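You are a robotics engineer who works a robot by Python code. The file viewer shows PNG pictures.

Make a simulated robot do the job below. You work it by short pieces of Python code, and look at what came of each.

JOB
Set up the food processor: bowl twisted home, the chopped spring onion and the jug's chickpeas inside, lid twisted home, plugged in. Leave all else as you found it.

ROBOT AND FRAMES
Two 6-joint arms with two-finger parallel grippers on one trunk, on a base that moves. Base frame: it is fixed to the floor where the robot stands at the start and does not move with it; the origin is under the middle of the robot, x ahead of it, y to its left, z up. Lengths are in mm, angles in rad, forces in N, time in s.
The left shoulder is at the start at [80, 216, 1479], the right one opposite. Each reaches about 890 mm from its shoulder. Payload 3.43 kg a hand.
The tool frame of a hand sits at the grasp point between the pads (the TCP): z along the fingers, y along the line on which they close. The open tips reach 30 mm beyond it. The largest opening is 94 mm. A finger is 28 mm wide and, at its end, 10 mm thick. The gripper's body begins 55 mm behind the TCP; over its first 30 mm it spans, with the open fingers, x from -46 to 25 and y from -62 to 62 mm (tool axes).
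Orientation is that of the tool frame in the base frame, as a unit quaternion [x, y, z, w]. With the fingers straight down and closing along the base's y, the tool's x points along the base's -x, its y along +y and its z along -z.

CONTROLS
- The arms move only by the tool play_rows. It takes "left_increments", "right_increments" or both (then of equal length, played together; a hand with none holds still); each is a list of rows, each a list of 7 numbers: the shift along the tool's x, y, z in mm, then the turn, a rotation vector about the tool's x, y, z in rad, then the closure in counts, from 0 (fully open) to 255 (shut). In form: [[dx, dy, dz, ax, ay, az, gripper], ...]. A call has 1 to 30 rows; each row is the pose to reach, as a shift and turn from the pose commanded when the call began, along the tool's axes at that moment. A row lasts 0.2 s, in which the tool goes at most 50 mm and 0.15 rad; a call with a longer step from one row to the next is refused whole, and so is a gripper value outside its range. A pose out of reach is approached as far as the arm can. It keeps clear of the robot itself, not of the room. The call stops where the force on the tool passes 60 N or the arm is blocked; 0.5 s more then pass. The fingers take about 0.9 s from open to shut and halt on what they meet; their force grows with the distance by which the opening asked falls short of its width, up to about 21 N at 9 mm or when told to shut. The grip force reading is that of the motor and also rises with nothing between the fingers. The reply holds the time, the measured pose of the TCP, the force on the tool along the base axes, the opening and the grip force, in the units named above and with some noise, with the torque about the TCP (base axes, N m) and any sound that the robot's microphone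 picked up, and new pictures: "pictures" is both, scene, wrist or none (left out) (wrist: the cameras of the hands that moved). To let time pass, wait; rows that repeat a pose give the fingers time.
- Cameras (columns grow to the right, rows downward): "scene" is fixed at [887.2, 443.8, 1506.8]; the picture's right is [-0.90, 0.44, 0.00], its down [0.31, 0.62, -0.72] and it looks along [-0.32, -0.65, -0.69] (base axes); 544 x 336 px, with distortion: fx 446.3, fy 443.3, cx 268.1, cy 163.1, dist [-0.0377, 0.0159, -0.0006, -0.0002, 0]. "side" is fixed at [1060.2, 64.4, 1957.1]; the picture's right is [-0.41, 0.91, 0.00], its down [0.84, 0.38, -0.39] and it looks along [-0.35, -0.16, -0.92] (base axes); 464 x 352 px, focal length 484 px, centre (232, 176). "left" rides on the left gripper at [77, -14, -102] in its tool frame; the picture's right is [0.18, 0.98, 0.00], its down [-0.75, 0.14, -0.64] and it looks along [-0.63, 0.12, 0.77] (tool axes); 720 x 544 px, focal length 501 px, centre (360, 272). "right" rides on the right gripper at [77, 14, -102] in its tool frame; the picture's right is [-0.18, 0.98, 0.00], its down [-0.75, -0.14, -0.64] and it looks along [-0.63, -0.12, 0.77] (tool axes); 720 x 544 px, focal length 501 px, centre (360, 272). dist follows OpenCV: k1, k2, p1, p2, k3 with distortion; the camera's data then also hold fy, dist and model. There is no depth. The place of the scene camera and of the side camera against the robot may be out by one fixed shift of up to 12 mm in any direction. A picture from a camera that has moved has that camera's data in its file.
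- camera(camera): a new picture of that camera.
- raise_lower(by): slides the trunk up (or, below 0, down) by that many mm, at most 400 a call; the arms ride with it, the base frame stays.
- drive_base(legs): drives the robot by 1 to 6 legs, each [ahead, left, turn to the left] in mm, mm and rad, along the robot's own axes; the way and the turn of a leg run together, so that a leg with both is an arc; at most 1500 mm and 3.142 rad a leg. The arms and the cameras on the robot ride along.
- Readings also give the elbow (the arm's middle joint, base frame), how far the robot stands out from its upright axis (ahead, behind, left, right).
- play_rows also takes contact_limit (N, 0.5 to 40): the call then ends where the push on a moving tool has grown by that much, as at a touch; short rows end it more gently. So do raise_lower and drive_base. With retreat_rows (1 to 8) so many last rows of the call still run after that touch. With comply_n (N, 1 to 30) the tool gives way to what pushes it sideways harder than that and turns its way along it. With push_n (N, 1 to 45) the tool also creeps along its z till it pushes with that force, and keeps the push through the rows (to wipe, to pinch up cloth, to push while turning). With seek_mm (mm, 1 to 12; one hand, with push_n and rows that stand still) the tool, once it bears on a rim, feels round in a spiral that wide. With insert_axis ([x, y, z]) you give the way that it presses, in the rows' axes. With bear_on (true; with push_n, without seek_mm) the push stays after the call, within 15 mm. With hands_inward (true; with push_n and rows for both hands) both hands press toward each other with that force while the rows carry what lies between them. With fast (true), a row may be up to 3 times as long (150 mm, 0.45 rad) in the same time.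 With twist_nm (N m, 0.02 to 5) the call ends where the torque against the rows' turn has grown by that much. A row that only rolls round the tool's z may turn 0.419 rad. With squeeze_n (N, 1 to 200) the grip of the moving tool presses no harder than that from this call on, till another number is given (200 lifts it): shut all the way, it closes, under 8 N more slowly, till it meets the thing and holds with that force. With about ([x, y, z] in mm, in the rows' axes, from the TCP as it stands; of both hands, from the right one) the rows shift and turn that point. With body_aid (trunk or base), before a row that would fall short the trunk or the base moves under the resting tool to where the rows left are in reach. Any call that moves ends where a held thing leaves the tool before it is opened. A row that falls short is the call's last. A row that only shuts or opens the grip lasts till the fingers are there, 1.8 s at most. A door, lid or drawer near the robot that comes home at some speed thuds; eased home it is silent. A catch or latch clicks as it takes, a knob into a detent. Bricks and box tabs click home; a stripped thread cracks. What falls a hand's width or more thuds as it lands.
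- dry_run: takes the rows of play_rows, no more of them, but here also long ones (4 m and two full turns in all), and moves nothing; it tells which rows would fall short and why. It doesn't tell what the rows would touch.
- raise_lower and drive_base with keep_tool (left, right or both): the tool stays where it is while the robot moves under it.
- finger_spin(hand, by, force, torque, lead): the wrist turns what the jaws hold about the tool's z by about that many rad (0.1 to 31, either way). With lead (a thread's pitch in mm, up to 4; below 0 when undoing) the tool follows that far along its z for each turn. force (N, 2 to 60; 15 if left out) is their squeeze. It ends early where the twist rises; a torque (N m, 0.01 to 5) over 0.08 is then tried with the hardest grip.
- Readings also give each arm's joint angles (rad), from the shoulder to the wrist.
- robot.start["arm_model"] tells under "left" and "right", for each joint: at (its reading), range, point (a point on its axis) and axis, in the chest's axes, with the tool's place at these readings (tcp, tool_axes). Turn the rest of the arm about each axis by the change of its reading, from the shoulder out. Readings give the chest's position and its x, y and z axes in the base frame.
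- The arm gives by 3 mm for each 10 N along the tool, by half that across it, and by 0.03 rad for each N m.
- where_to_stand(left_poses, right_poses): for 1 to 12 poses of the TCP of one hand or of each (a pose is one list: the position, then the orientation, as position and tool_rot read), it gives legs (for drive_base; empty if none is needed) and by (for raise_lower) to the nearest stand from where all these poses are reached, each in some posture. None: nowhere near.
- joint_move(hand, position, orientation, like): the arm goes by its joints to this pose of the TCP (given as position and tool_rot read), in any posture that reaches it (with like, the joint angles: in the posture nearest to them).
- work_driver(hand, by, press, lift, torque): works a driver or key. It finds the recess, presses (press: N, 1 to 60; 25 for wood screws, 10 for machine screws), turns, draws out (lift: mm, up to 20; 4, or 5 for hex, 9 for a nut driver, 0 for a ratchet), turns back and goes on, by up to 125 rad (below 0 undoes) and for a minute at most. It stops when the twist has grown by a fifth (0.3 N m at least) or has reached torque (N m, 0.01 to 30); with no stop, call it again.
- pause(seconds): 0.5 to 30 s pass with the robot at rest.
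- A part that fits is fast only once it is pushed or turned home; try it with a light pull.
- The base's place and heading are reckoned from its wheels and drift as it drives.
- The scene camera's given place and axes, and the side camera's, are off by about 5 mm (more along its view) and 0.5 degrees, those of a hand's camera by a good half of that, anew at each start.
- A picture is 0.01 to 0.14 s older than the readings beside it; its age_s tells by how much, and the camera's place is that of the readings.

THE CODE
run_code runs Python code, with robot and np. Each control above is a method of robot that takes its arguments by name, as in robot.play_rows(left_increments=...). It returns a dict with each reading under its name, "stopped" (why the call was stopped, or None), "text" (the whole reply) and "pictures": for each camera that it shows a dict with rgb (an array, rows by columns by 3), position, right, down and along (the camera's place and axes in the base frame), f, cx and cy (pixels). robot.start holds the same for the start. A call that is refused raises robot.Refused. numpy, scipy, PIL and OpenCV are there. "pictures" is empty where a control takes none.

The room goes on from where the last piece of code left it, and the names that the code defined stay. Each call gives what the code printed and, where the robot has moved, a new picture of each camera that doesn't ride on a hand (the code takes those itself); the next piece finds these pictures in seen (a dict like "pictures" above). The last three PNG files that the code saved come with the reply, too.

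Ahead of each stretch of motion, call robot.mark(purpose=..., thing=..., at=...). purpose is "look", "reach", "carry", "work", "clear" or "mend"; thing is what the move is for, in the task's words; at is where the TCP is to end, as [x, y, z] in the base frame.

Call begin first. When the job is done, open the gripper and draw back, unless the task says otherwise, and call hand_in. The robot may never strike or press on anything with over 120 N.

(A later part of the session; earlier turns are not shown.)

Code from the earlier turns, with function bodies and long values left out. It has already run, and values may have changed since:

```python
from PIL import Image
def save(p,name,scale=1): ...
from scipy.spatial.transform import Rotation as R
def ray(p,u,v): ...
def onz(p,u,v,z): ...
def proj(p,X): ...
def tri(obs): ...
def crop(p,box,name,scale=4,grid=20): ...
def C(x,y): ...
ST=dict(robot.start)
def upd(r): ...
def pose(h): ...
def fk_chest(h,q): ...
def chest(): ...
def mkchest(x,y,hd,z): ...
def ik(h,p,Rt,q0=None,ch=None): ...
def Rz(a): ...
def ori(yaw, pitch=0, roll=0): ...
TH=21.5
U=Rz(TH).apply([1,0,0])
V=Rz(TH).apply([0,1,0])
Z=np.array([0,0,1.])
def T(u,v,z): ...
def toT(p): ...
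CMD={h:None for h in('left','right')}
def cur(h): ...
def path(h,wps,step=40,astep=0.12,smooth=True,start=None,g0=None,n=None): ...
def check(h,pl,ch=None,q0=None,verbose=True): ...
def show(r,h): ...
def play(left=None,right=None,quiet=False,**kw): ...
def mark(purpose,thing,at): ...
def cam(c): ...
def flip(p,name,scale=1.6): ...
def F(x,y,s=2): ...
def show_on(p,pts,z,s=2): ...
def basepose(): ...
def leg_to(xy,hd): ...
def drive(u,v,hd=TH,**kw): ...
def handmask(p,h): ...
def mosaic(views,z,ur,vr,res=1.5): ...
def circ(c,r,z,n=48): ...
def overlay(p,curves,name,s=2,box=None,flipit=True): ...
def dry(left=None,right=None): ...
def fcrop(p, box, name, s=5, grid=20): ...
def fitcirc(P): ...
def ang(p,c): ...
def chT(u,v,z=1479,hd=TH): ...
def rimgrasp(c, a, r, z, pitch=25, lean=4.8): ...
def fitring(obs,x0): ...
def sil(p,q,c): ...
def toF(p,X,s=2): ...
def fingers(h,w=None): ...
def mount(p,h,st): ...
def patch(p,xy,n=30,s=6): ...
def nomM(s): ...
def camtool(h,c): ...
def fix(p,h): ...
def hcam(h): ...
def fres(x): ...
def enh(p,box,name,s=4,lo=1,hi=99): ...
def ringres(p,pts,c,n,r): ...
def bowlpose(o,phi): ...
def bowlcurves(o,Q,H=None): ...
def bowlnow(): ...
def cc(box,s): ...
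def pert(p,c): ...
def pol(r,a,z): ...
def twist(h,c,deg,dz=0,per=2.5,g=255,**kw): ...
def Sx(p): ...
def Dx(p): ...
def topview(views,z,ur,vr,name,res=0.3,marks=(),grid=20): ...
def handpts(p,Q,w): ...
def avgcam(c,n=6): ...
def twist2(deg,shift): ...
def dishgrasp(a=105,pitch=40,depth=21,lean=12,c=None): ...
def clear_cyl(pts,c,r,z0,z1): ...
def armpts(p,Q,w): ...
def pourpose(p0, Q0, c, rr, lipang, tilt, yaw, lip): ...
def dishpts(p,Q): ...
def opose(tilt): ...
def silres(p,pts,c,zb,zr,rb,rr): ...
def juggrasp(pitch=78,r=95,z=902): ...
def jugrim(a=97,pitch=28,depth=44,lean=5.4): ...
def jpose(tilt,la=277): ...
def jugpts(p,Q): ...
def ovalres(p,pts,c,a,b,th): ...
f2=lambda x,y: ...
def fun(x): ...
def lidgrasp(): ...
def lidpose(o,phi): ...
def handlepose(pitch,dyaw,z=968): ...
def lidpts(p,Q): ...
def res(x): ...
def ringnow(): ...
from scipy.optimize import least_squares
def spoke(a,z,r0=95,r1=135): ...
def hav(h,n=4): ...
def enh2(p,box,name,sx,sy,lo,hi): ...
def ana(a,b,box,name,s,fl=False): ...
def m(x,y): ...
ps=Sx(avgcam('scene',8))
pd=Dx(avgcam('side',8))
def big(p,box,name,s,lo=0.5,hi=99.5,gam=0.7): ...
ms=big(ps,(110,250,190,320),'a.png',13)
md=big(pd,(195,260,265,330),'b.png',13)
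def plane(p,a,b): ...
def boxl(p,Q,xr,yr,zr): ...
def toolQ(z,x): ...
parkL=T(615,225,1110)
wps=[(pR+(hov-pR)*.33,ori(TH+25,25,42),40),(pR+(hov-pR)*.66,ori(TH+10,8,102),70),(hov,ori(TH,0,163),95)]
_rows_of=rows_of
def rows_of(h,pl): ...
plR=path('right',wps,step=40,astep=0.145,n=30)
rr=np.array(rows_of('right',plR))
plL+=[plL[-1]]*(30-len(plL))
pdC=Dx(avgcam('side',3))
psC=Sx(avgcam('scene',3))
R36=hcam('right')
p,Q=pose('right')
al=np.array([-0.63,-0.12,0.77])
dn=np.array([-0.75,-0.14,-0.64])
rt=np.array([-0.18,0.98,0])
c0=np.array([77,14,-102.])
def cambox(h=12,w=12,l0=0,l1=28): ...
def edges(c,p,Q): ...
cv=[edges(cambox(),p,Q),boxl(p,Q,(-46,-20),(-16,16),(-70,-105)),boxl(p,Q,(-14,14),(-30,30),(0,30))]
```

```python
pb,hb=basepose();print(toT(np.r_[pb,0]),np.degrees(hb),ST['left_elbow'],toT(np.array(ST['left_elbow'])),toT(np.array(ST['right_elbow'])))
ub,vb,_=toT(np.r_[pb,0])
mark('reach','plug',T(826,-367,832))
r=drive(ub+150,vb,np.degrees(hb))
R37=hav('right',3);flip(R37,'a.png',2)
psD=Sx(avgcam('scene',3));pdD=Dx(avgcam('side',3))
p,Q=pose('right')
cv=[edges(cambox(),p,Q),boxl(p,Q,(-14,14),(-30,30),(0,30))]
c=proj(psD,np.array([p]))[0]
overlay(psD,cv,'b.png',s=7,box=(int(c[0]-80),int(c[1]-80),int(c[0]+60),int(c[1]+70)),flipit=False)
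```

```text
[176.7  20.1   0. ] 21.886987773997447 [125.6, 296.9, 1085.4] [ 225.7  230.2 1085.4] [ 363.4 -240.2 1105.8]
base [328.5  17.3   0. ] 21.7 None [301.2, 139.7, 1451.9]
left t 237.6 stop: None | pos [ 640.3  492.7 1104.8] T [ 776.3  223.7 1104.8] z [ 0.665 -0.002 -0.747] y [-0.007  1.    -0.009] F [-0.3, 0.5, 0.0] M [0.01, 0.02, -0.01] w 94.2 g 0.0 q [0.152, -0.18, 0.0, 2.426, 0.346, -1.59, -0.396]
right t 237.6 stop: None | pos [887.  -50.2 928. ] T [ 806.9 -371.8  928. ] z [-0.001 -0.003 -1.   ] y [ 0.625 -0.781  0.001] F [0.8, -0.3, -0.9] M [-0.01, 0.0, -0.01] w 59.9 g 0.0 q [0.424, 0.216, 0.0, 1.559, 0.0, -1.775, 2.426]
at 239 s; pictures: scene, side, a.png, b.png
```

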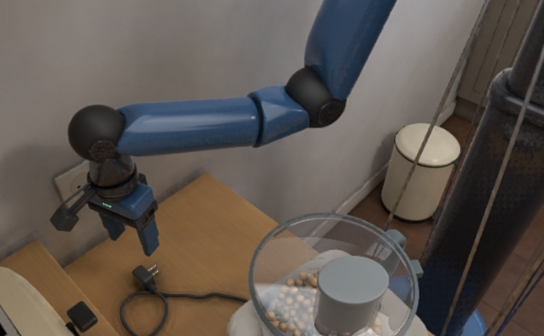

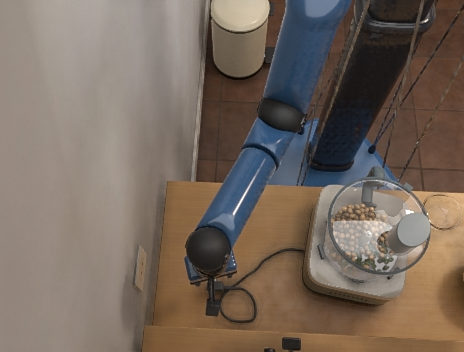

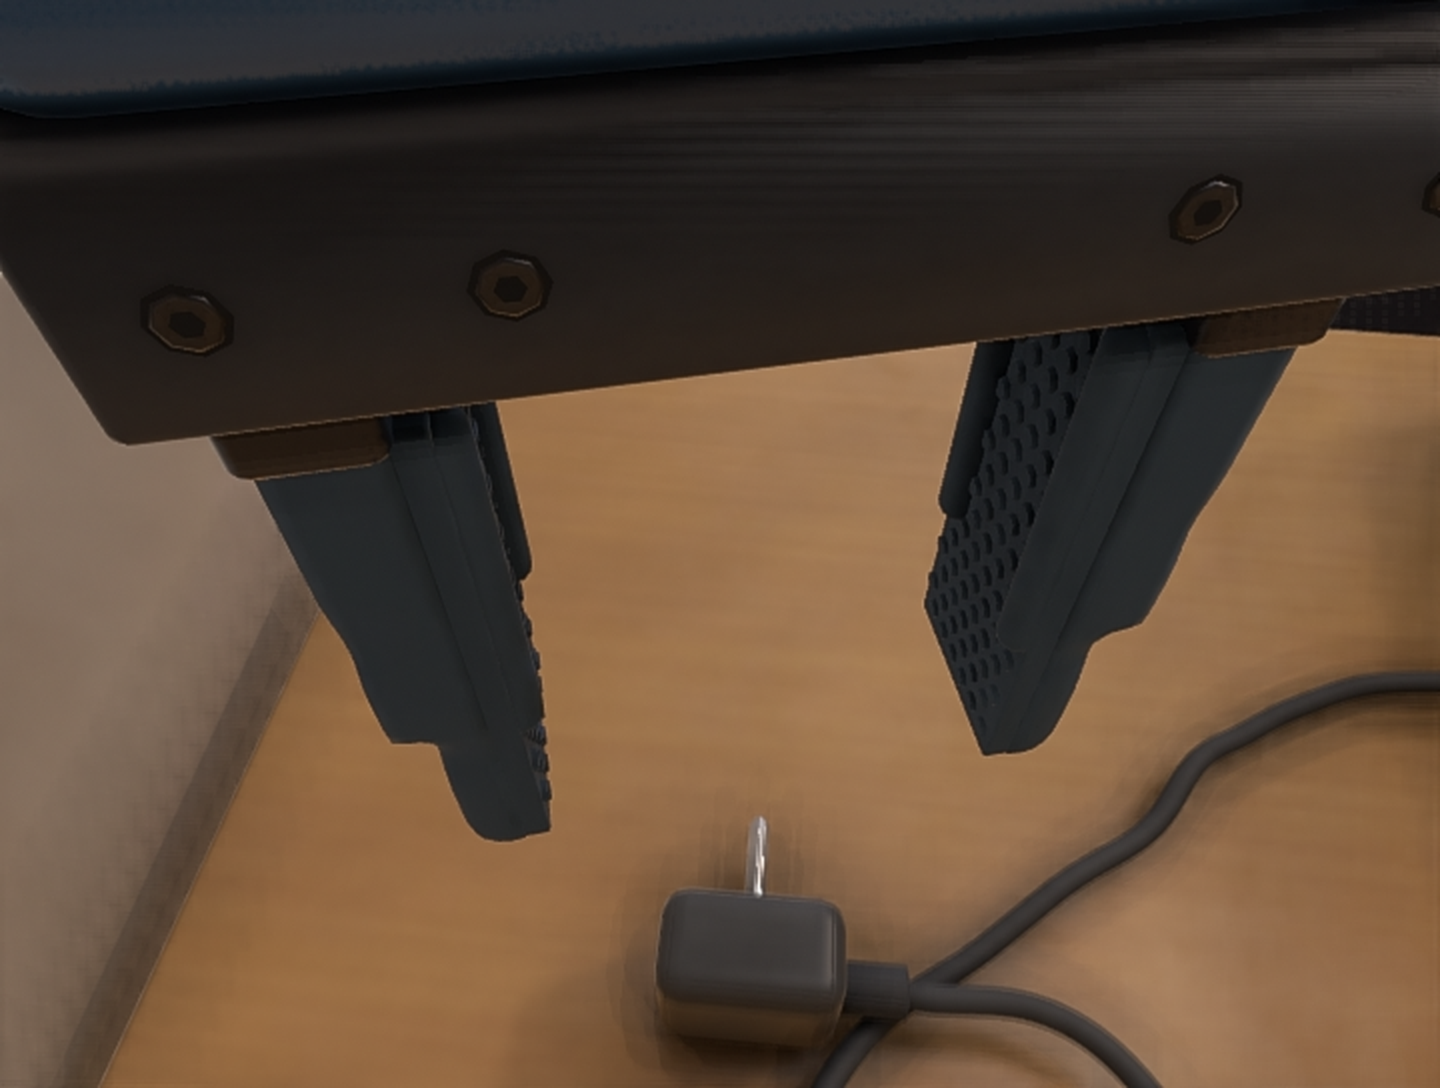

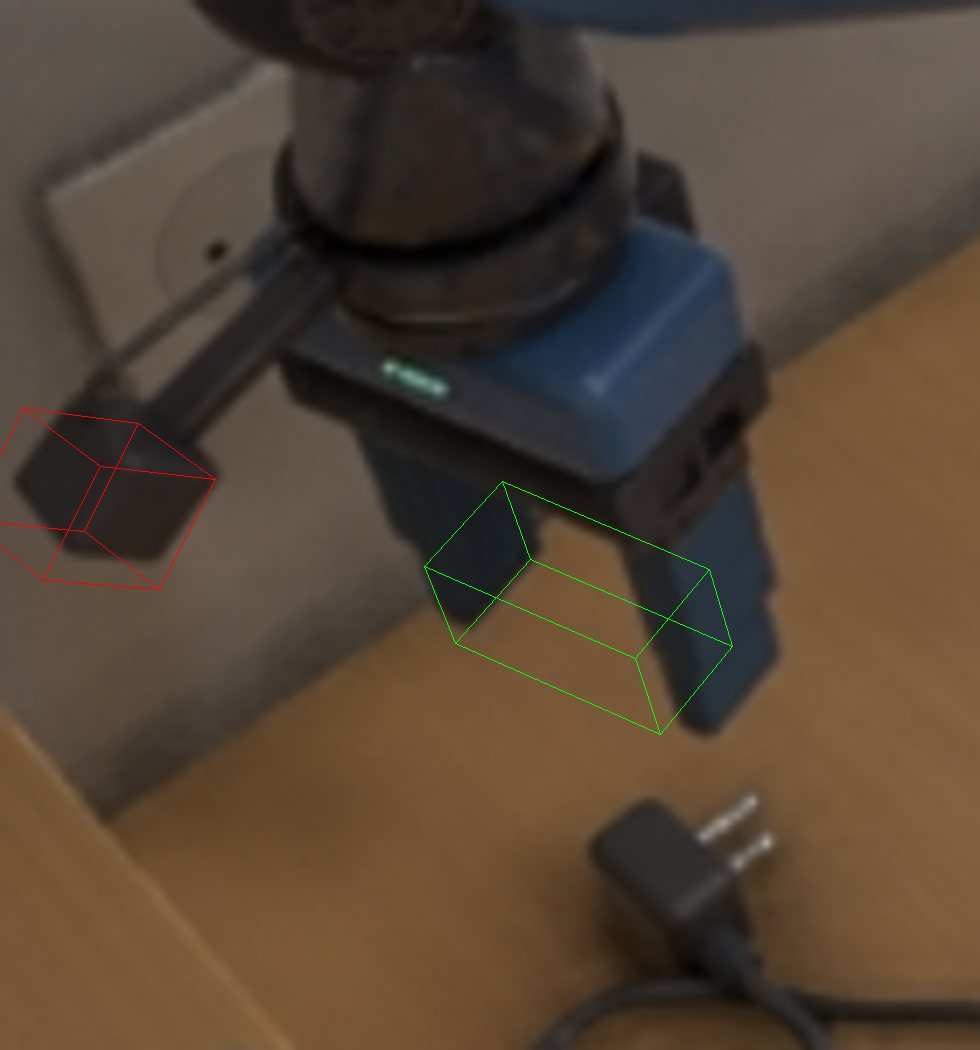

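```python
def enhg(p,box,name,s,gam=0.6):
    a=np.array(Image.fromarray(p['rgb']).rotate(180).crop(box)).astype(float)
    l,h=np.percentile(a,0.3),np.percentile(a,99.5);a=np.clip((a-l)/(h-l),0,1)**gam*255
    im=Image.fromarray(a.astype(np.uint8));im=im.resize((int(im.width*s),int(im.height*s)),Image.BICUBIC);im.save(name)
    return lambda x,y:(720-(box[0]+x/s)-0.5,544-(box[1]+y/s)-0.5)
m37=enhg(R37,(310,395,490,544),'a.png',7,0.8)
print(toT(R37['position']))
for z in(808.5,805,801):
    print('pin tip',toT(onz(R37,*F(761,817),z)),'pin root',toT(onz(R37,*F(755,893),z)))
print(tri([(R37,*F(761,819)),(ps,*ms(598,195)),(pd,*md(266,182))]))
```

```text
[ 886.5 -365.5 1027.1]
pin tip [ 785.9 -368.8  808.5] pin root [ 803.8 -368.4  808.5]
pin tip [ 784.3 -368.8  805. ] pin root [ 802.4 -368.5  805. ]
pin tip [ 782.5 -368.9  801. ] pin root [ 800.9 -368.5  801. ]
(array([862.9, -56.6, 805.1]), [2.5, 2.2, 0.7])
at 239 s; pictures: a.png
```

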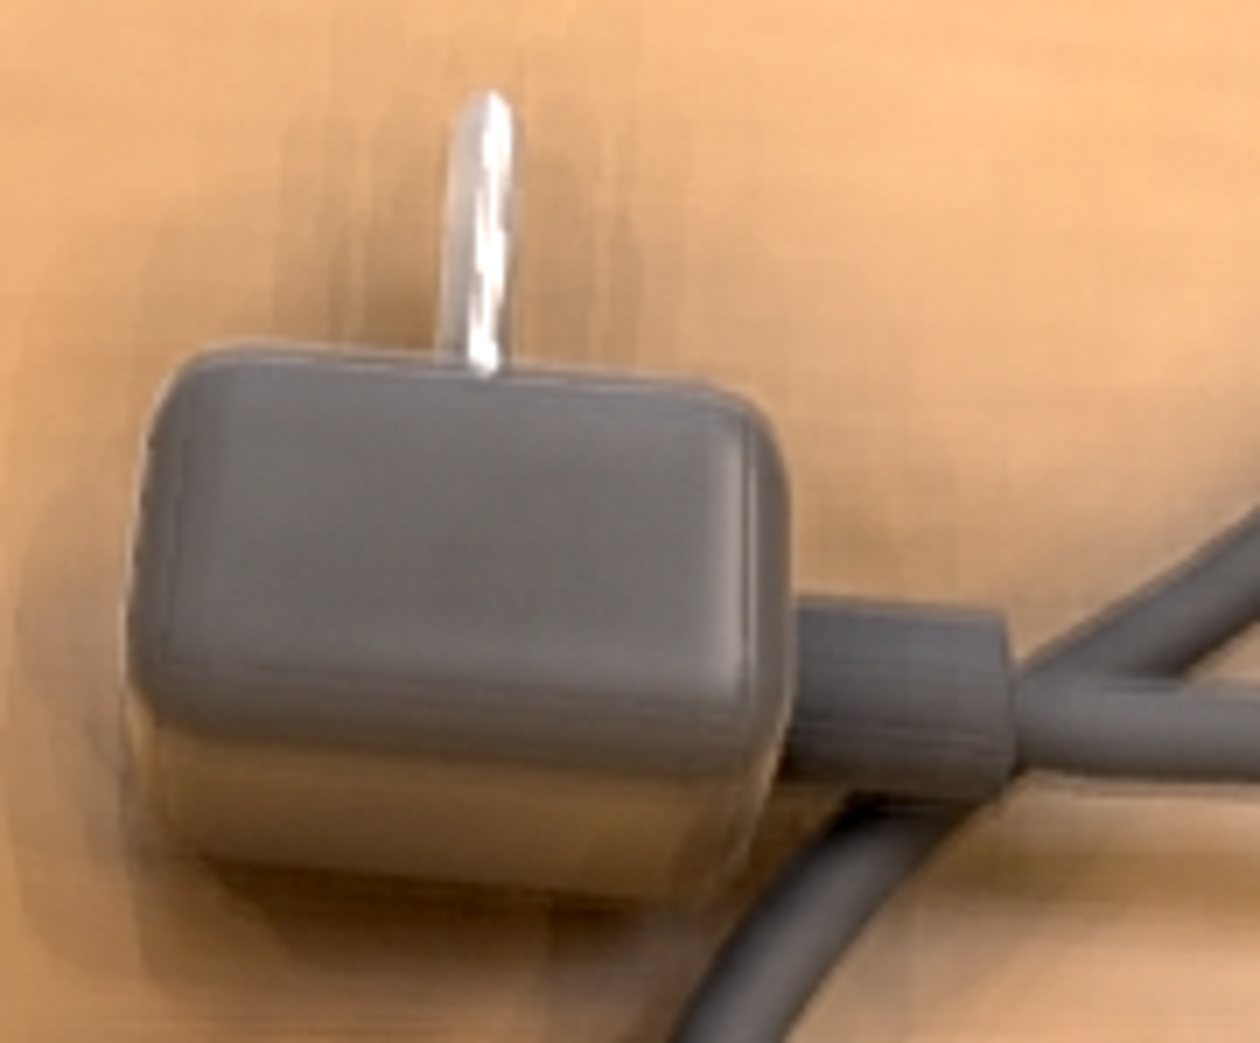

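```python
for nm,q,z in(('frontL',(230,345),812),('frontR',(700,378),812),('left',(128,600),810),('right',(790,520),810),('backL',(210,735),812),('backR',(700,775),812),('botL',(210,862),780),('botR',(660,903),780),('slv a',(800,598),798),('slv b',(1005,615),798),('slv c',(1000,800),798)):
    print(nm,toT(onz(R37,*m37(*q),z)))
THP=16.5;th=np.radians(THP)
Qp=toolQ(-Z*np.cos(th)-U*np.sin(th),U)
pg=T(831,-368,832)
pre=pg-Qp.apply(Z)*32
p,Q=pose('right')
pl=path('right',[(pre,Qp,95)],step=18,astep=0.07)
check('right',pl)
def camlow(p,Q):
    c=np.array([toT(x) for x in p+Q.apply(cambox())]);return c[:,2].min().round(1),c[:,0].max().round(1),c[:,1].max().round(1)
print(len(pl),[camlow(w[0],w[1]) for w in pl],camlow(pg,Qp))
d=dry(right=pl+[(pg,Qp,95)])
if 'every row' in d['text']:
    mark('reach','plug',pg)
    r=play(right=pl)
    R38=hav('right',3);m38=enhg(R38,(230,300,560,544),'a.png',4,0.8)
    psE=Sx(avgcam('scene',3));p,Q=pose('right')
    cv=[edges(cambox(),p,Q),boxl(p,Q,(-14,14),(-30,30),(0,30))]
    c=proj(psE,np.array([p]))[0]
    overlay(psE,cv,'b.png',s=7,box=(int(c[0]-90),int(c[1]-70),int(c[0]+60),int(c[1]+70)),flipit=False)
```

```text
frontL [ 805.9 -383.4  812. ]
frontR [ 804.5 -354.3  812. ]
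left [ 821.2 -387.5  810. ]
right [ 811.8 -348.3  810. ]
backL [ 828.7 -381.3  812. ]
backR [ 827.5 -353.   812. ]
botL [ 827.8 -382.6  780. ]
botR [ 826.8 -353.3  780. ]
slv a [ 812.4 -346.6  798. ]
slv b [ 811.9 -333.7  798. ]
slv c [ 822.9 -334.   798. ]
right n 8 ik worst 0.0 jump 0.12 end [ 0.35  0.52  0.    0.87 -0.1  -1.66  2.81] min [ 0.35  0.23  0.    0.87 -0.1  -1.77  2.45] max [ 0.42  0.52  0.    1.53 -0.01 -1.66  2.81]
8 [(np.float64(1016.5), np.float64(917.2), np.float64(-348.7)), (np.float64(1004.5), np.float64(925.6), np.float64(-351.8)), (np.float64(990.3), np.float64(935.1), np.float64(-355.7)), (np.float64(975.9), np.float64(944.8), np.float64(-358.7)), (np.float64(961.3), np.float64(954.5), np.float64(-361.5)), (np.float64(946.6), np.float64(963.7), np.float64(-364.5)), (np.float64(934.0), np.float64(971.1), np.float64(-367.2)), (np.float64(928.1), np.float64(974.4), np.float64(-368.6))] (np.float64(897.4), np.float64(965.4), np.float64(-368.6))
DRY: every row is in reach
right t 245.0 stop: None | pos [915.8 -33.2 864.4] T [ 839.9 -366.5  864.4] z [-0.26  -0.106 -0.96 ] y [ 0.37  -0.929  0.003] F [0.6, -0.3, 0.0] M [0.0, -0.01, -0.02] w 59.9 g 0.0 q [0.346, 0.51, 0.0, 0.885, -0.094, -1.662, 2.805]
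   right joints allow a turn about the tool's z of [0.175, -5.76]
  text: ["right joints allow a turn about the tool's z of: [0.175, -5.76]"]
at 246 s; pictures: scene, side, a.png, b.png
```

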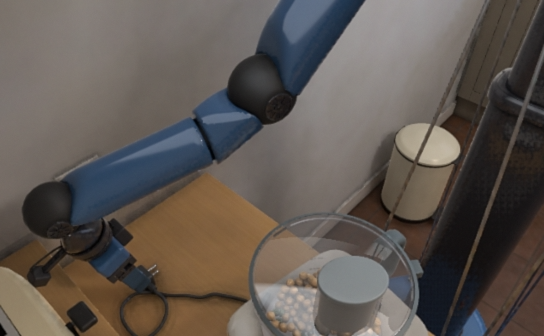

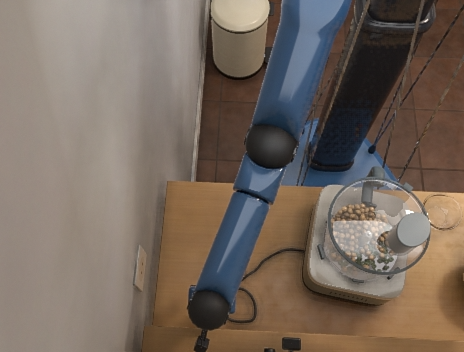

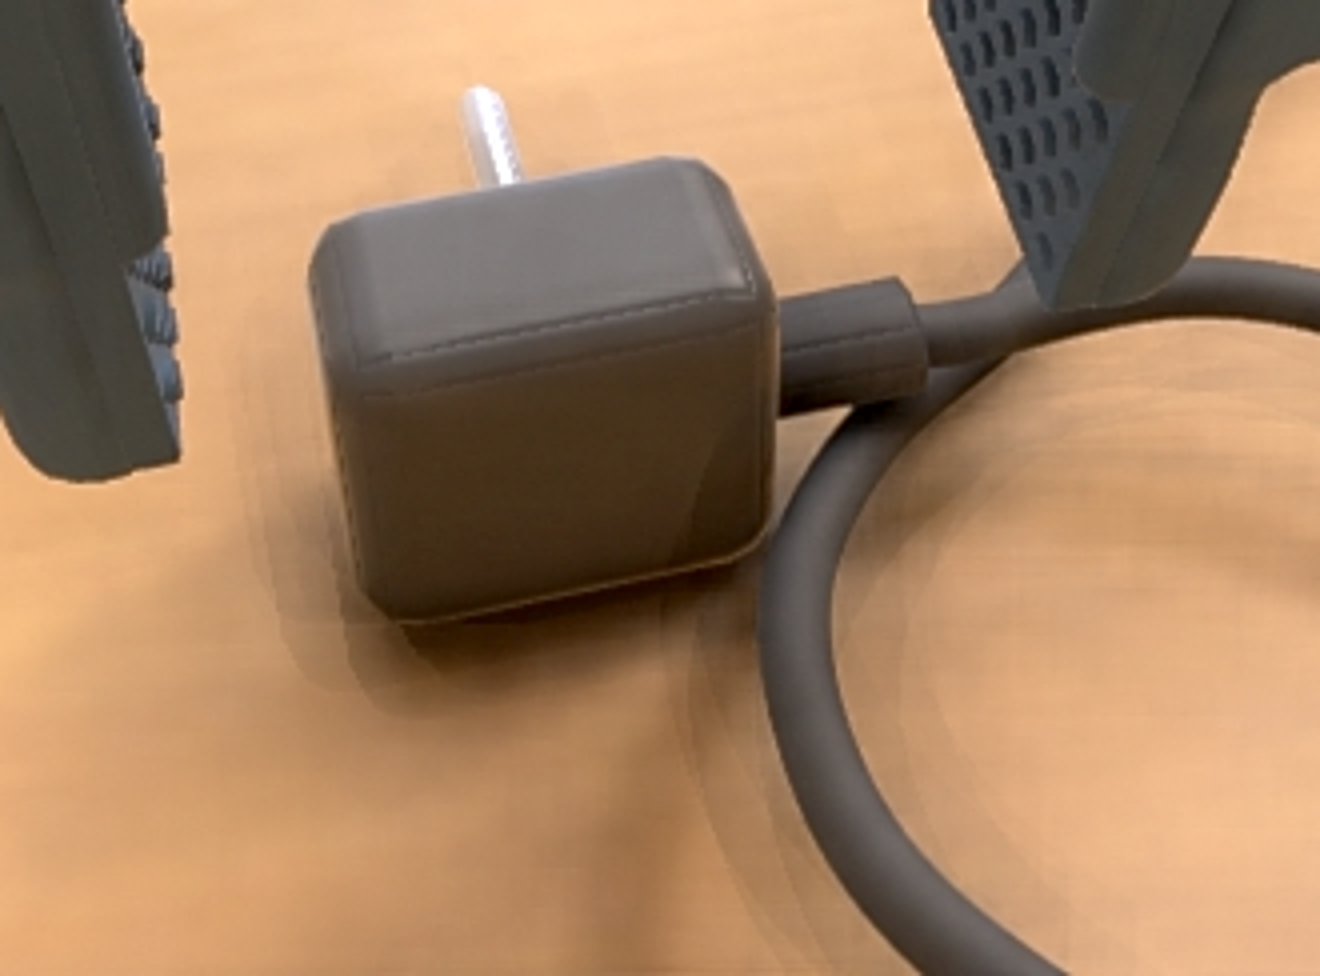

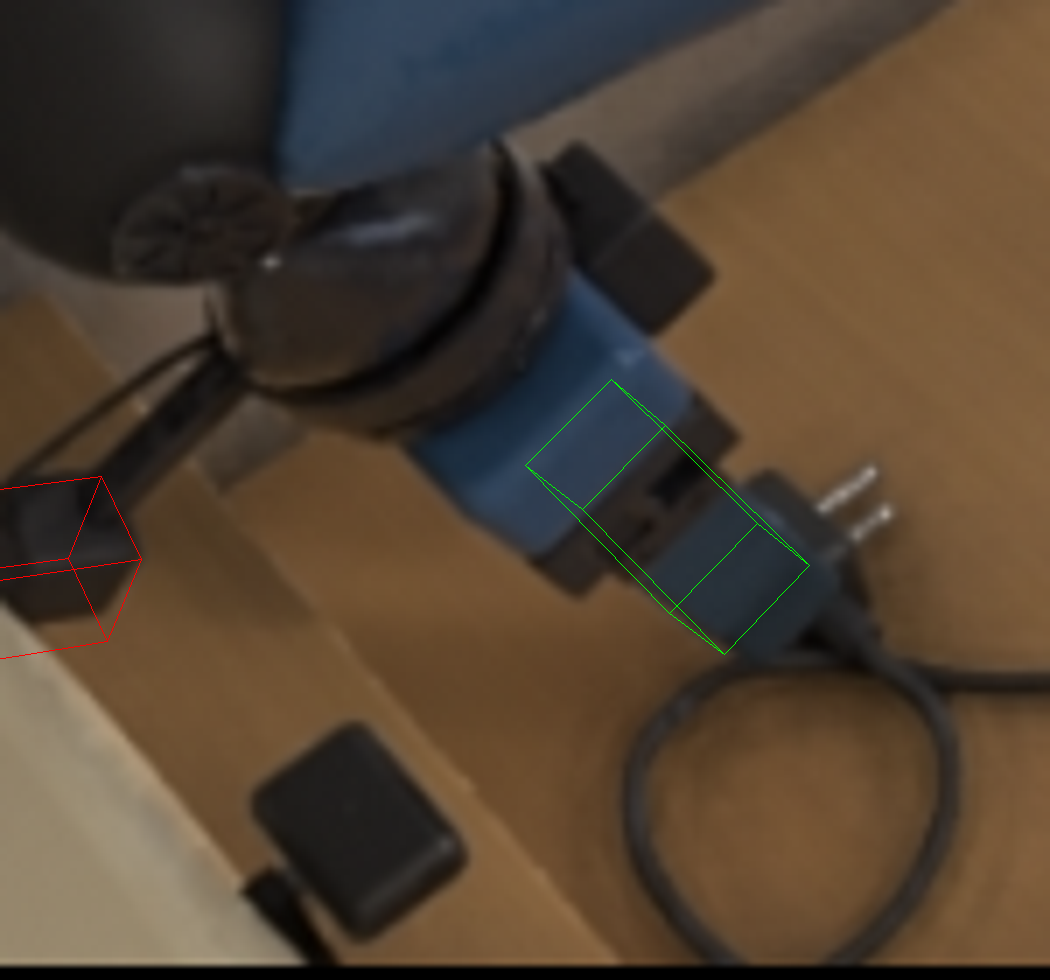

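```python
from scipy.optimize import minimize_scalar
def raybox(o,d,c,Qb,h):
    o2=Qb.inv().apply(o-c);d2=Qb.inv().apply(d);t0=-(o2@d2)
    def f(t):
        q=np.abs(o2+d2*t)-h;return np.linalg.norm(np.maximum(q,0))+min(q.max(),0)
    return minimize_scalar(f,bounds=(t0-45,t0+45),method='bounded',options={'xatol':1e-3}).fun
def rayline(o,d,c,ax):
    n=np.cross(d,ax);n/=np.linalg.norm(n);return abs((c-o)@n)
def raypt(o,d,c): return np.cross(c-o,d)
body37=[(230,346),(450,359),(700,379),(765,420),(790,500),(789,640),(130,600),(137,500),(160,405),(133,700),(150,790),(210,862),(430,884),(660,903),(745,850)]
body38=[(360,211),(500,185),(660,156),(722,176),(752,235),(777,300),(776,450),(771,520),(740,560),(580,591),(410,623),(365,590),(340,460),(315,320),(310,265),(330,225)]
slv37=[(800,598),(1003,615),(800,787),(995,801)];slv38=[(782,299),(893,277),(782,416),(850,405)]
pin37=[(446,200),(516,200),(440,330),(509,330)];pin38=[(463,115),(503,108),(479,185),(522,178)]
def plugQ(yaw): return Rz(TH+yaw)*R.from_matrix(np.c_[[-1,0,0],[0,0,1],[0,1,0]])   # columns a,b,c
def res(x):
    c=T(*x[:3]);Qb=plugQ(x[3]);h=x[4:7]-x[7];out=[]
    A,B,C=Qb.as_matrix().T
    for p,m,bo,sl,pi,tip in((R37,m37,body37,slv37,pin37,(487,90)),(R38,m38,body38,slv38,pin38,(481,88))):
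        for q in bo: out.append(raybox(*ray(p,*m(*q)),c,Qb,h)-x[7])
        for q in sl: out.append(rayline(*ray(p,*m(*q)),c+A*x[8],C)-x[9])
        for q in pi: out.append(rayline(*ray(p,*m(*q)),c+B*9.5,A)-x[10])
        out.append(np.linalg.norm(raypt(*ray(p,*m(*tip)),c+B*9.5+A*(x[11]-x[10])))-x[10])
    return out
s=least_squares(res,[816,-368,797,0,11,18,20,5,0,6,2.2,30],diff_step=1e-4)
PX=s.x;print(PX.round(2),np.std(s.fun).round(2),np.abs(s.fun).max().round(2))
```

```text
[ 816.64 -368.68  798.62    2.44   11.95   18.41   19.65    6.6    -2.25    5.24    2.13   31.06] 0.6 1.04
at 246 s; pictures: none, as the robot has not moved
```

```python
x0=PX.copy()
s=least_squares(lambda d:res(x0+(d-10)),np.full(12,10.),diff_step=2e-3)
PX=x0+s.x-10;print(PX.round(2),np.std(s.fun).round(2),np.abs(s.fun).max().round(2));print(np.round(s.fun,1))
def plugcurves(c,Qb,x):
    h=x[4:7];A,B,C=Qb.as_matrix().T
    cs_=np.array([[a*h[0],b*h[1],k*h[2]] for a in(-1,1) for b in(-1,1) for k in(-1,1)])
    return [edges(cs_,c,Qb),[c+B*9.5+A*h[0],c+B*9.5+A*x[11]],[c-B*9.5+A*h[0],c-B*9.5+A*x[11]],[c+A*x[8]+C*h[2],c+A*x[8]+C*(h[2]+14)]]
cv=plugcurves(T(*PX[:3]),plugQ(PX[3]),PX)
overlay(R38,cv,'a.png',s=4,box=(270,300,520,480));overlay(R37,cv,'b.png',s=6,box=(310,395,490,544))
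```

```text
[ 816.64 -368.68  798.62    2.44   11.95   18.41   19.65    6.6    -2.25    5.24    2.13   31.06] 0.6 1.04
[-0.4 -0.3 -0.1  0.5  0.8  0.7 -0.9 -0.6 -0.9 -0.7 -0.7  0.2  0.3  0.4  1.  -0.2 -0.2  0.4  0.3 -0.6  0.9 -0.8  0.9  0.   0.3 -0.  -0.1 -0.5 -0.8 -0.9 -0.7 -0.6  0.  -0.4  0.1  0.7  0.5  0.8  1.
  1.   0.3  0.2 -0.6 -0.3  0.4 -0.7  0.8 -1.  -0. ]
at 246 s; pictures: a.png, b.png
```

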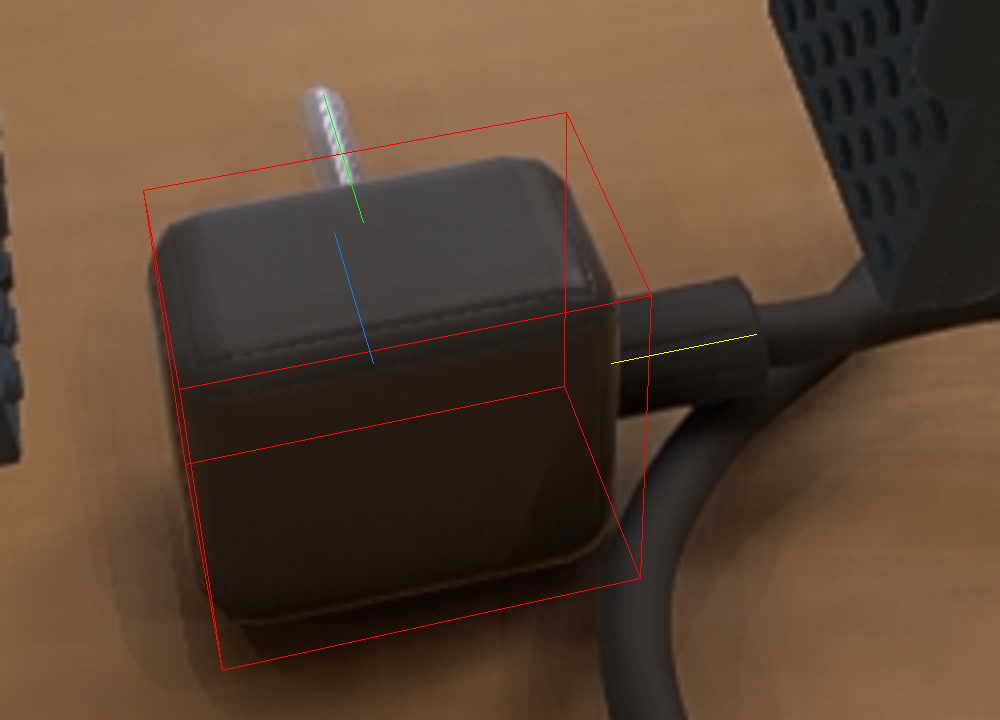

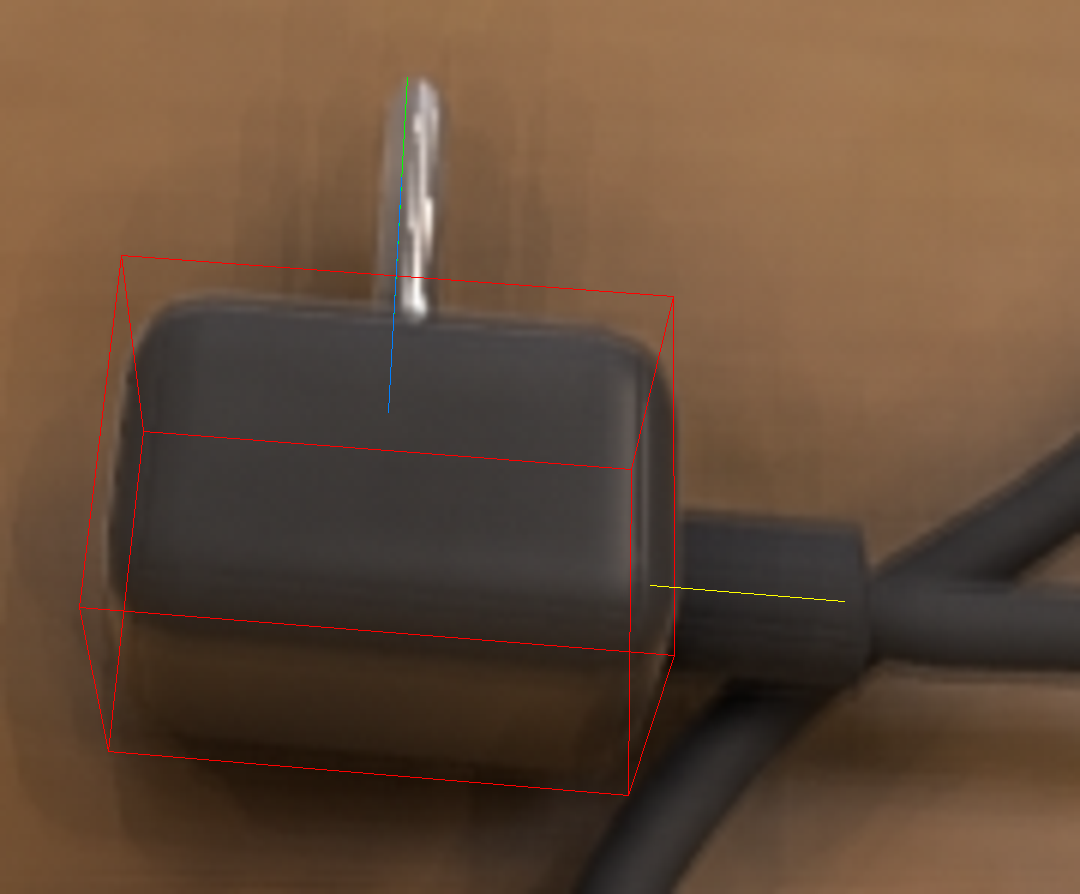

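```python
R37o=dict(R37)
def res2(x):
    R37['position']=R37o['position']+V*x[12]
    return res(x[:12])
x0=np.r_[PX,0]
s=least_squares(lambda d:res2(x0+(d-10)),np.full(13,10.),diff_step=2e-3)
PX=x0+s.x-10;print(PX.round(2),np.std(s.fun).round(2),np.abs(s.fun).max().round(2))
R37['position']=R37o['position']
cP=T(*PX[:3]);QP=plugQ(PX[3]);A,B,C=QP.as_matrix().T
THP=17;th=np.radians(THP)
Qp=toolQ(-B*np.cos(th)+A*np.sin(th),-A);zt=Qp.apply(Z);xt=Qp.apply([1,0,0])
S=cP+A*PX[8]
# unknown TCP = cP + a*A + b*B
M=np.array([[A@zt,B@zt],[1,0]]);rhs=np.array([(S-cP)@zt-(30+PX[9]+0.6), PX[4]-4.0-(30*zt-14*xt)@A])
ab=np.linalg.solve(M,rhs);pg=cP+ab[0]*A+ab[1]*B
print(ab,toT(pg),camlow(pg,Qp))
p,Q=pose('right')
# grey box corner, from the scene picture (seen edge-on)
for q in[(716,275),(578,141),(740,438),(812,566)]:
    o,d=ray(psE,int(c[0]-90)+q[0]/7-0.5,int(c[1]-70)+q[1]/7-0.5)
    o=Q.inv().apply(o-p);d=Q.inv().apply(d)
    print([ (o+d*(y-o[1])/d[1]).round(1) for y in(-16,-30,-52)])
```

```text
[ 817.16 -369.59  799.44    2.24   11.85   17.84   19.5     5.97   -2.06    5.22    2.11   30.94   -1.72] 0.13 0.31
[-14.31202894  33.7071369 ] [ 831.5 -369.   833.2] (np.float64(897.6), np.float64(966.7), np.float64(-365.7))
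[array([-48.1, -16. , -62.4]), array([-47.8, -30. , -81.3]), array([ -47.5,  -52. , -111. ])]
[array([ -48.1,  -16. , -129.3]), array([ -47.9,  -30. , -146.1]), array([ -47.6,  -52. , -172.4])]
[array([-25.2, -16. ,  -9.8]), array([-25.7, -30. , -30.4]), array([-26.5, -52. , -62.7])]
[array([-13.5, -16. ,  53.4]), array([-14.3, -30. ,  30.8]), array([-15.7, -52. ,  -4.6])]
at 246 s; pictures: none, as the robot has not moved
```

```python
THP=18.5;th=np.radians(THP)
Qp=toolQ(-B*np.cos(th)+A*np.sin(th),-A);zt=Qp.apply(Z);xt=Qp.apply([1,0,0])
M=np.array([[A@zt,B@zt],[1,0]]);rhs=np.array([(S-cP)@zt-(30+PX[9]+0.3), PX[4]-4.0-(30*zt-14*xt)@A])
ab=np.linalg.solve(M,rhs);pg=cP+ab[0]*A+ab[1]*B
print(ab,toT(pg),camlow(pg,Qp))
pl=path('right',[(pg-zt*18,Qp,110),(pg,Qp,122)],step=5,astep=0.03)
d=dry(right=pl)
if 'every row' in d['text']:
    r=play(right=pl,contact_limit=4)
    R39=hav('right',3);p,Q=pose('right');print('err',Qp.inv().apply(p-pg))
    overlay(R39,plugcurves(cP,QP,PX),'a.png',s=3.5,box=(220,200,560,480))
    psE=Sx(avgcam('scene',3));big(psE,(20,220,200,330),'b.png',6)
```

```text
[-14.94828208  33.13949996] [ 832.1 -369.   832.6] (np.float64(894.1), np.float64(969.4), np.float64(-365.6))
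DRY: every row is in reach
right t 252.6 stop: None | pos [908.8 -38.  831. ] T [ 831.6 -368.4  831. ] z [-0.289 -0.124 -0.949] y [ 0.398 -0.917 -0.001] F [0.1, -0.5, -0.4] M [0.04, -0.05, 0.0] w 49.5 g 0.0 q [0.346, 0.565, 0.0, 0.674, -0.115, -1.539, 2.789]
   right joints allow a turn about the tool's z of [0.175, -5.76]
  text: ["right joints allow a turn about the tool's z of: [0.175, -5.76]"]
err [ 0.09181913 -0.59225475  1.63838865]
at 254 s; pictures: scene, side, a.png, b.png
```

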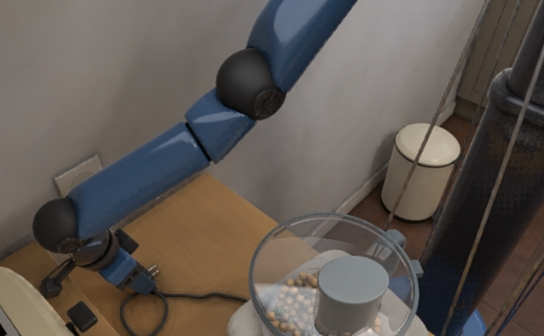

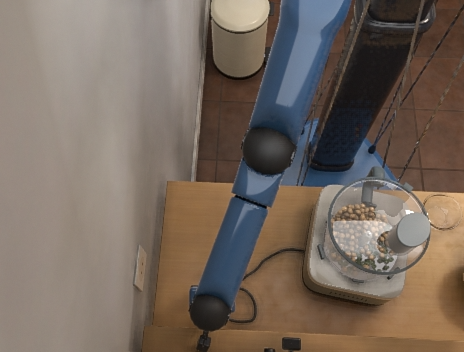

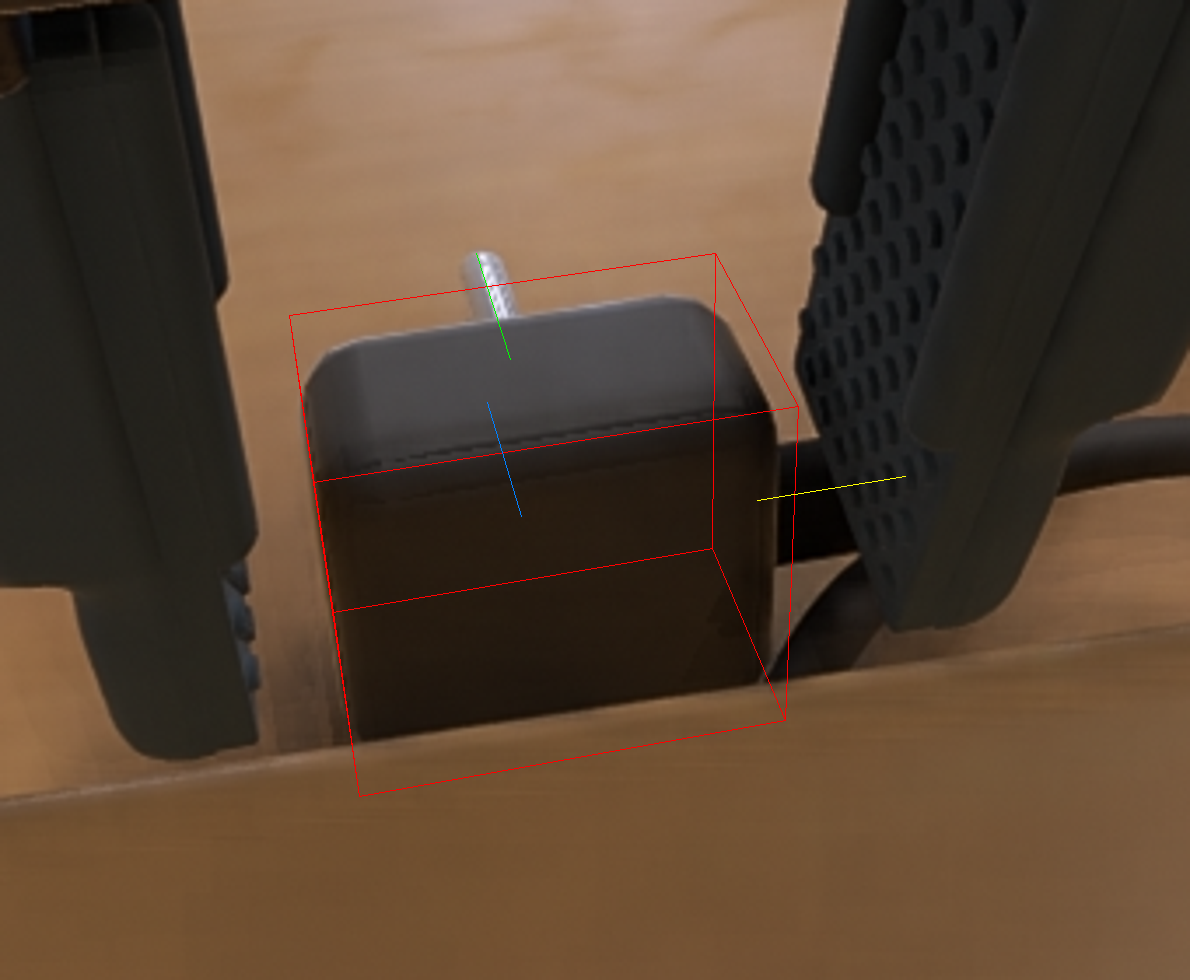

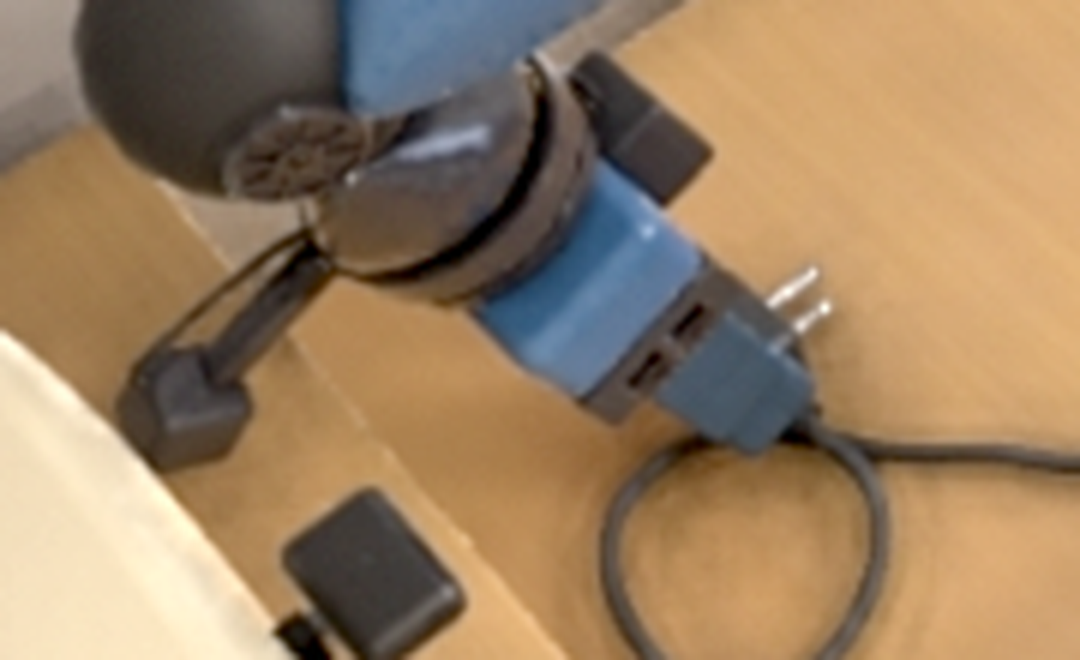

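```python
pc,Qc=CMD['right']
r=play(right=[(pc,Qc,160),(pc,Qc,255),(pc,Qc,255)],squeeze_n=200)
R40=hav('right',3);p,Q=pose('right')
overlay(R40,plugcurves(cP,QP,PX),'a.png',s=3.5,box=(220,200,560,480))
```

```text
right t 258.6 stop: None | pos [908.5 -37.6 830.6] T [ 831.5 -368.   830.6] z [-0.289 -0.124 -0.949] y [ 0.398 -0.917 -0.001] F [0.2, -0.1, -0.5] M [-0.01, -0.01, 0.03] w 39.2 g 20.8 q [0.344, 0.567, 0.0, 0.672, -0.115, -1.538, 2.789]
   left_mean force [-0.05, 0.19, 0.0]
   right_mean force [-0.16, 0.14, -0.06]
   right joints allow a turn about the tool's z of [0.175, -5.76]
  text: ['left_mean force: [-0.05, 0.19, 0.0]', 'right_mean force: [-0.16, 0.14, -0.06]', "right joints allow a turn about the tool's z of: [0.175, -5.76]"]
at 259 s; pictures: scene, side, a.png
```

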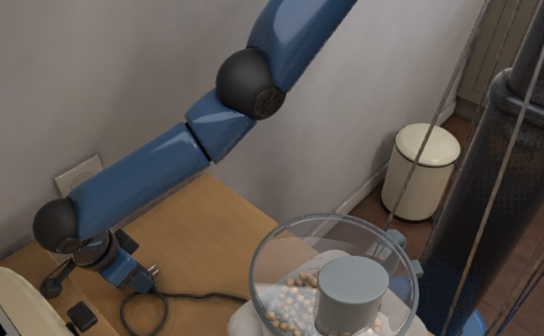

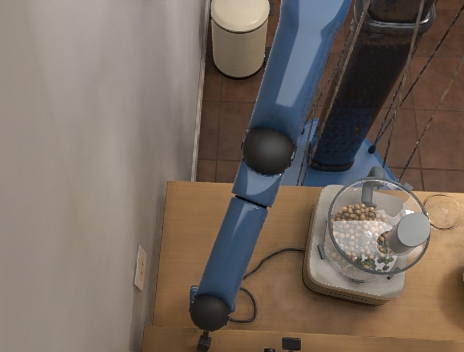

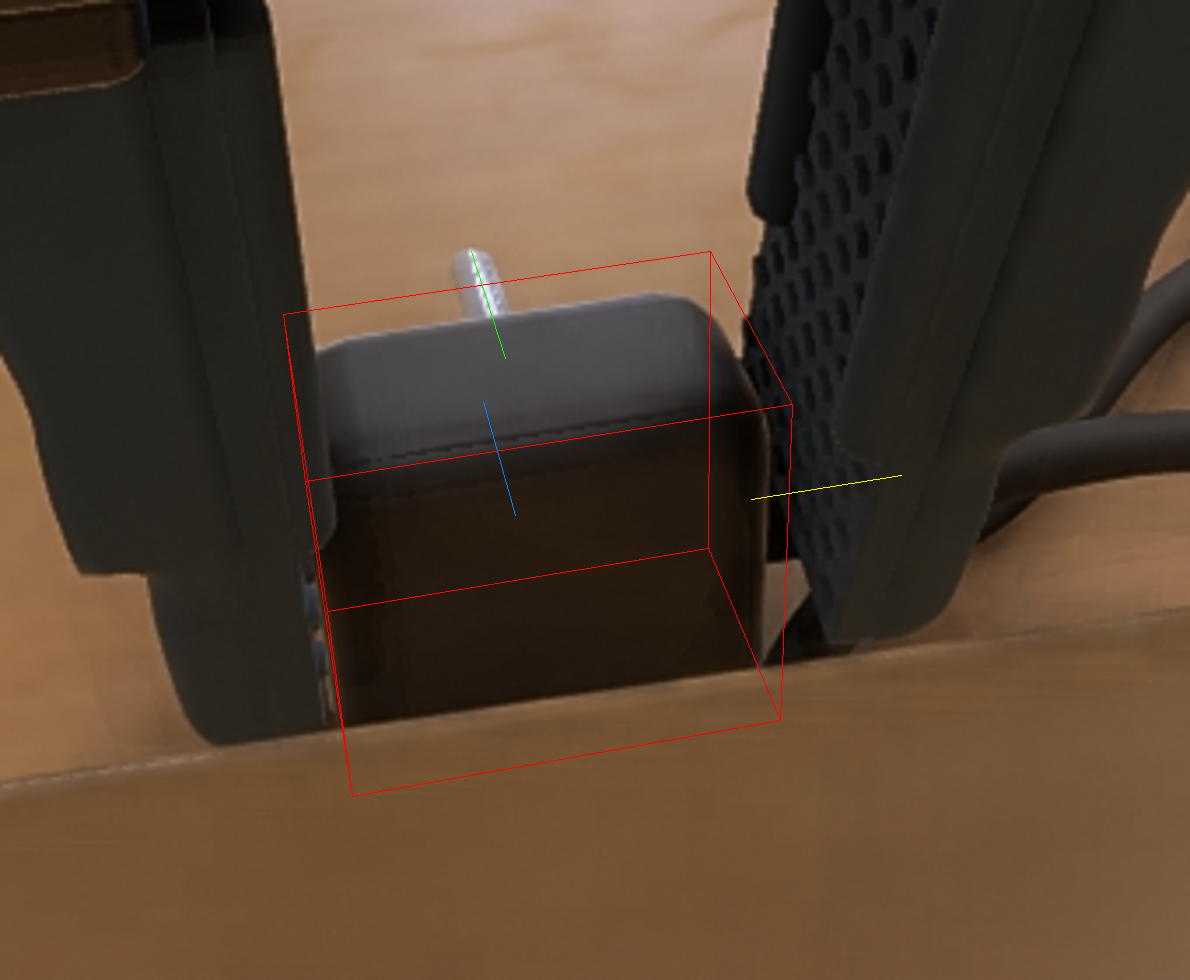

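```python
p,Q=pose('right')
gp=Q.inv().apply(cP-p);gp[1]=0
th=np.radians(THP)
GQ=Q.inv()*QP;print(gp,GQ.as_matrix().round(3))
SOCK=T(805,-522,931.4)
QS=R.from_matrix(np.c_[-V,-U,-Z])
def handfor(c,Qb): 
    Qh=Qb*GQ.inv();return c-Qh.apply(gp),Qh
def plugnow():
    p,Q=pose('right');return p+Q.apply(gp),Q*GQ
pS,QSh=handfor(SOCK+V*(31+35),QS)
print(toT(pS))
w1=(p+Z*45-U*12,Q,255)
from scipy.spatial.transform import Slerp
sl=Slerp([0,1],R.concatenate([Q,QSh]))
w2=(T(785,-395,935),sl(0.5),255)
pl=path('right',[w1,w2,(pS,QSh,255)],step=25,astep=0.10)
print(len(pl));check('right',pl)
def hp(p,Q,w=39):
    pts=[np.array([x,y,z]) for x in(-14,14) for y in(-w/2-16,w/2+16) for z in(-55,0,30)]
    pts+=[np.array([x,y,z]) for x in(-25,25) for y in(-55,0,55) for z in(-55,-105)]
    pts+=[np.array([-46,y,z]) for y in(-17,17) for z in(-63,-110)]
    a=np.linspace(0,2*np.pi,12,endpoint=False)
    pts+=list(np.c_[45*np.cos(a),45*np.sin(a),np.full(12,-205)])+list(np.c_[36*np.cos(a),36*np.sin(a),np.full(12,-130)])+list(cambox())
    return p+Q.apply(np.array(pts,float))
def boxd(P,lo,hi):
    q=np.maximum(np.array(lo)-P,P-np.array(hi));return (np.linalg.norm(np.maximum(q,0),axis=1)+np.minimum(q.max(1),0)).min()
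for w in pl[::2]:
    P=np.array([toT(x) for x in hp(w[0],w[1])])
    print(toT(w[0]),'wall',round(P[:,1].min()+527),'shelf',round(boxd(P,(915,-520,860),(1300,400,885))),'toaster',round(boxd(P,(955,-340,885),(1200,-100,1090))),'proc',round(boxd(P,(570,-175,780),(850,70,1140))),'zmin',round(P[:,2].min()))
d=dry(right=pl)
```

```text
[-3.87495888  0.         34.10175343] [[-0.949 -0.314 -0.004]
 [ 0.005 -0.001 -1.   ]
 [ 0.314 -0.949  0.002]]
[ 773.8 -441.6  931.5]
25
right n 25 ik worst 0.0 jump 1.35 end [ 0.83 -0.19  0.    1.36  2.18 -0.63 -0.71] min [ 0.29 -0.29  0.    0.75 -0.44 -1.74 -0.71] max [ 0.83  0.54  0.    1.83  2.18 -0.13  2.78]
[ 829.4 -368.8  841.8] wall 103 shelf 18 toaster 25 proc 138 zmin 809
[ 818.7 -369.2  875.7] wall 104 shelf 56 toaster 26 proc 135 zmin 842
[ 811.9 -373.9  888.7] wall 105 shelf 79 toaster 21 proc 121 zmin 852
[ 805.5 -378.9  899.6] wall 103 shelf 89 toaster 41 proc 104 zmin 860
[ 799.2 -383.9  910.6] wall 96 shelf 90 toaster 63 proc 90 zmin 869
[ 792.8 -388.9  921.6] wall 91 shelf 95 toaster 89 proc 80 zmin 877
[ 786.6 -394.1  932. ] wall 86 shelf 104 toaster 118 proc 76 zmin 885
[ 783.4 -401.7  934.5] wall 80 shelf 110 toaster 145 proc 79 zmin 887
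[ 781.3 -410.4  933.8] wall 75 shelf 114 toaster 162 proc 87 zmin 886
[ 779.3 -419.   933.2] wall 70 shelf 113 toaster 165 proc 101 zmin 888
[ 777.2 -427.6  932.5] wall 67 shelf 111 toaster 169 proc 109 zmin 890
[ 775.1 -436.2  931.9] wall 64 shelf 110 toaster 174 proc 121 zmin 881
[ 773.8 -441.6  931.5] wall 62 shelf 109 toaster 178 proc 130 zmin 876
DRY: right hand would fall short: row 21, 22, 23, 24, 25 (row 21: the arm can't take that pose from this posture; short by 4.0 mm and 0.07 rad; another posture of the arm reaches the last pose; with body_aid the robot looks for a place from which the rows are in reach)
at 263 s; pictures: scene, side
```

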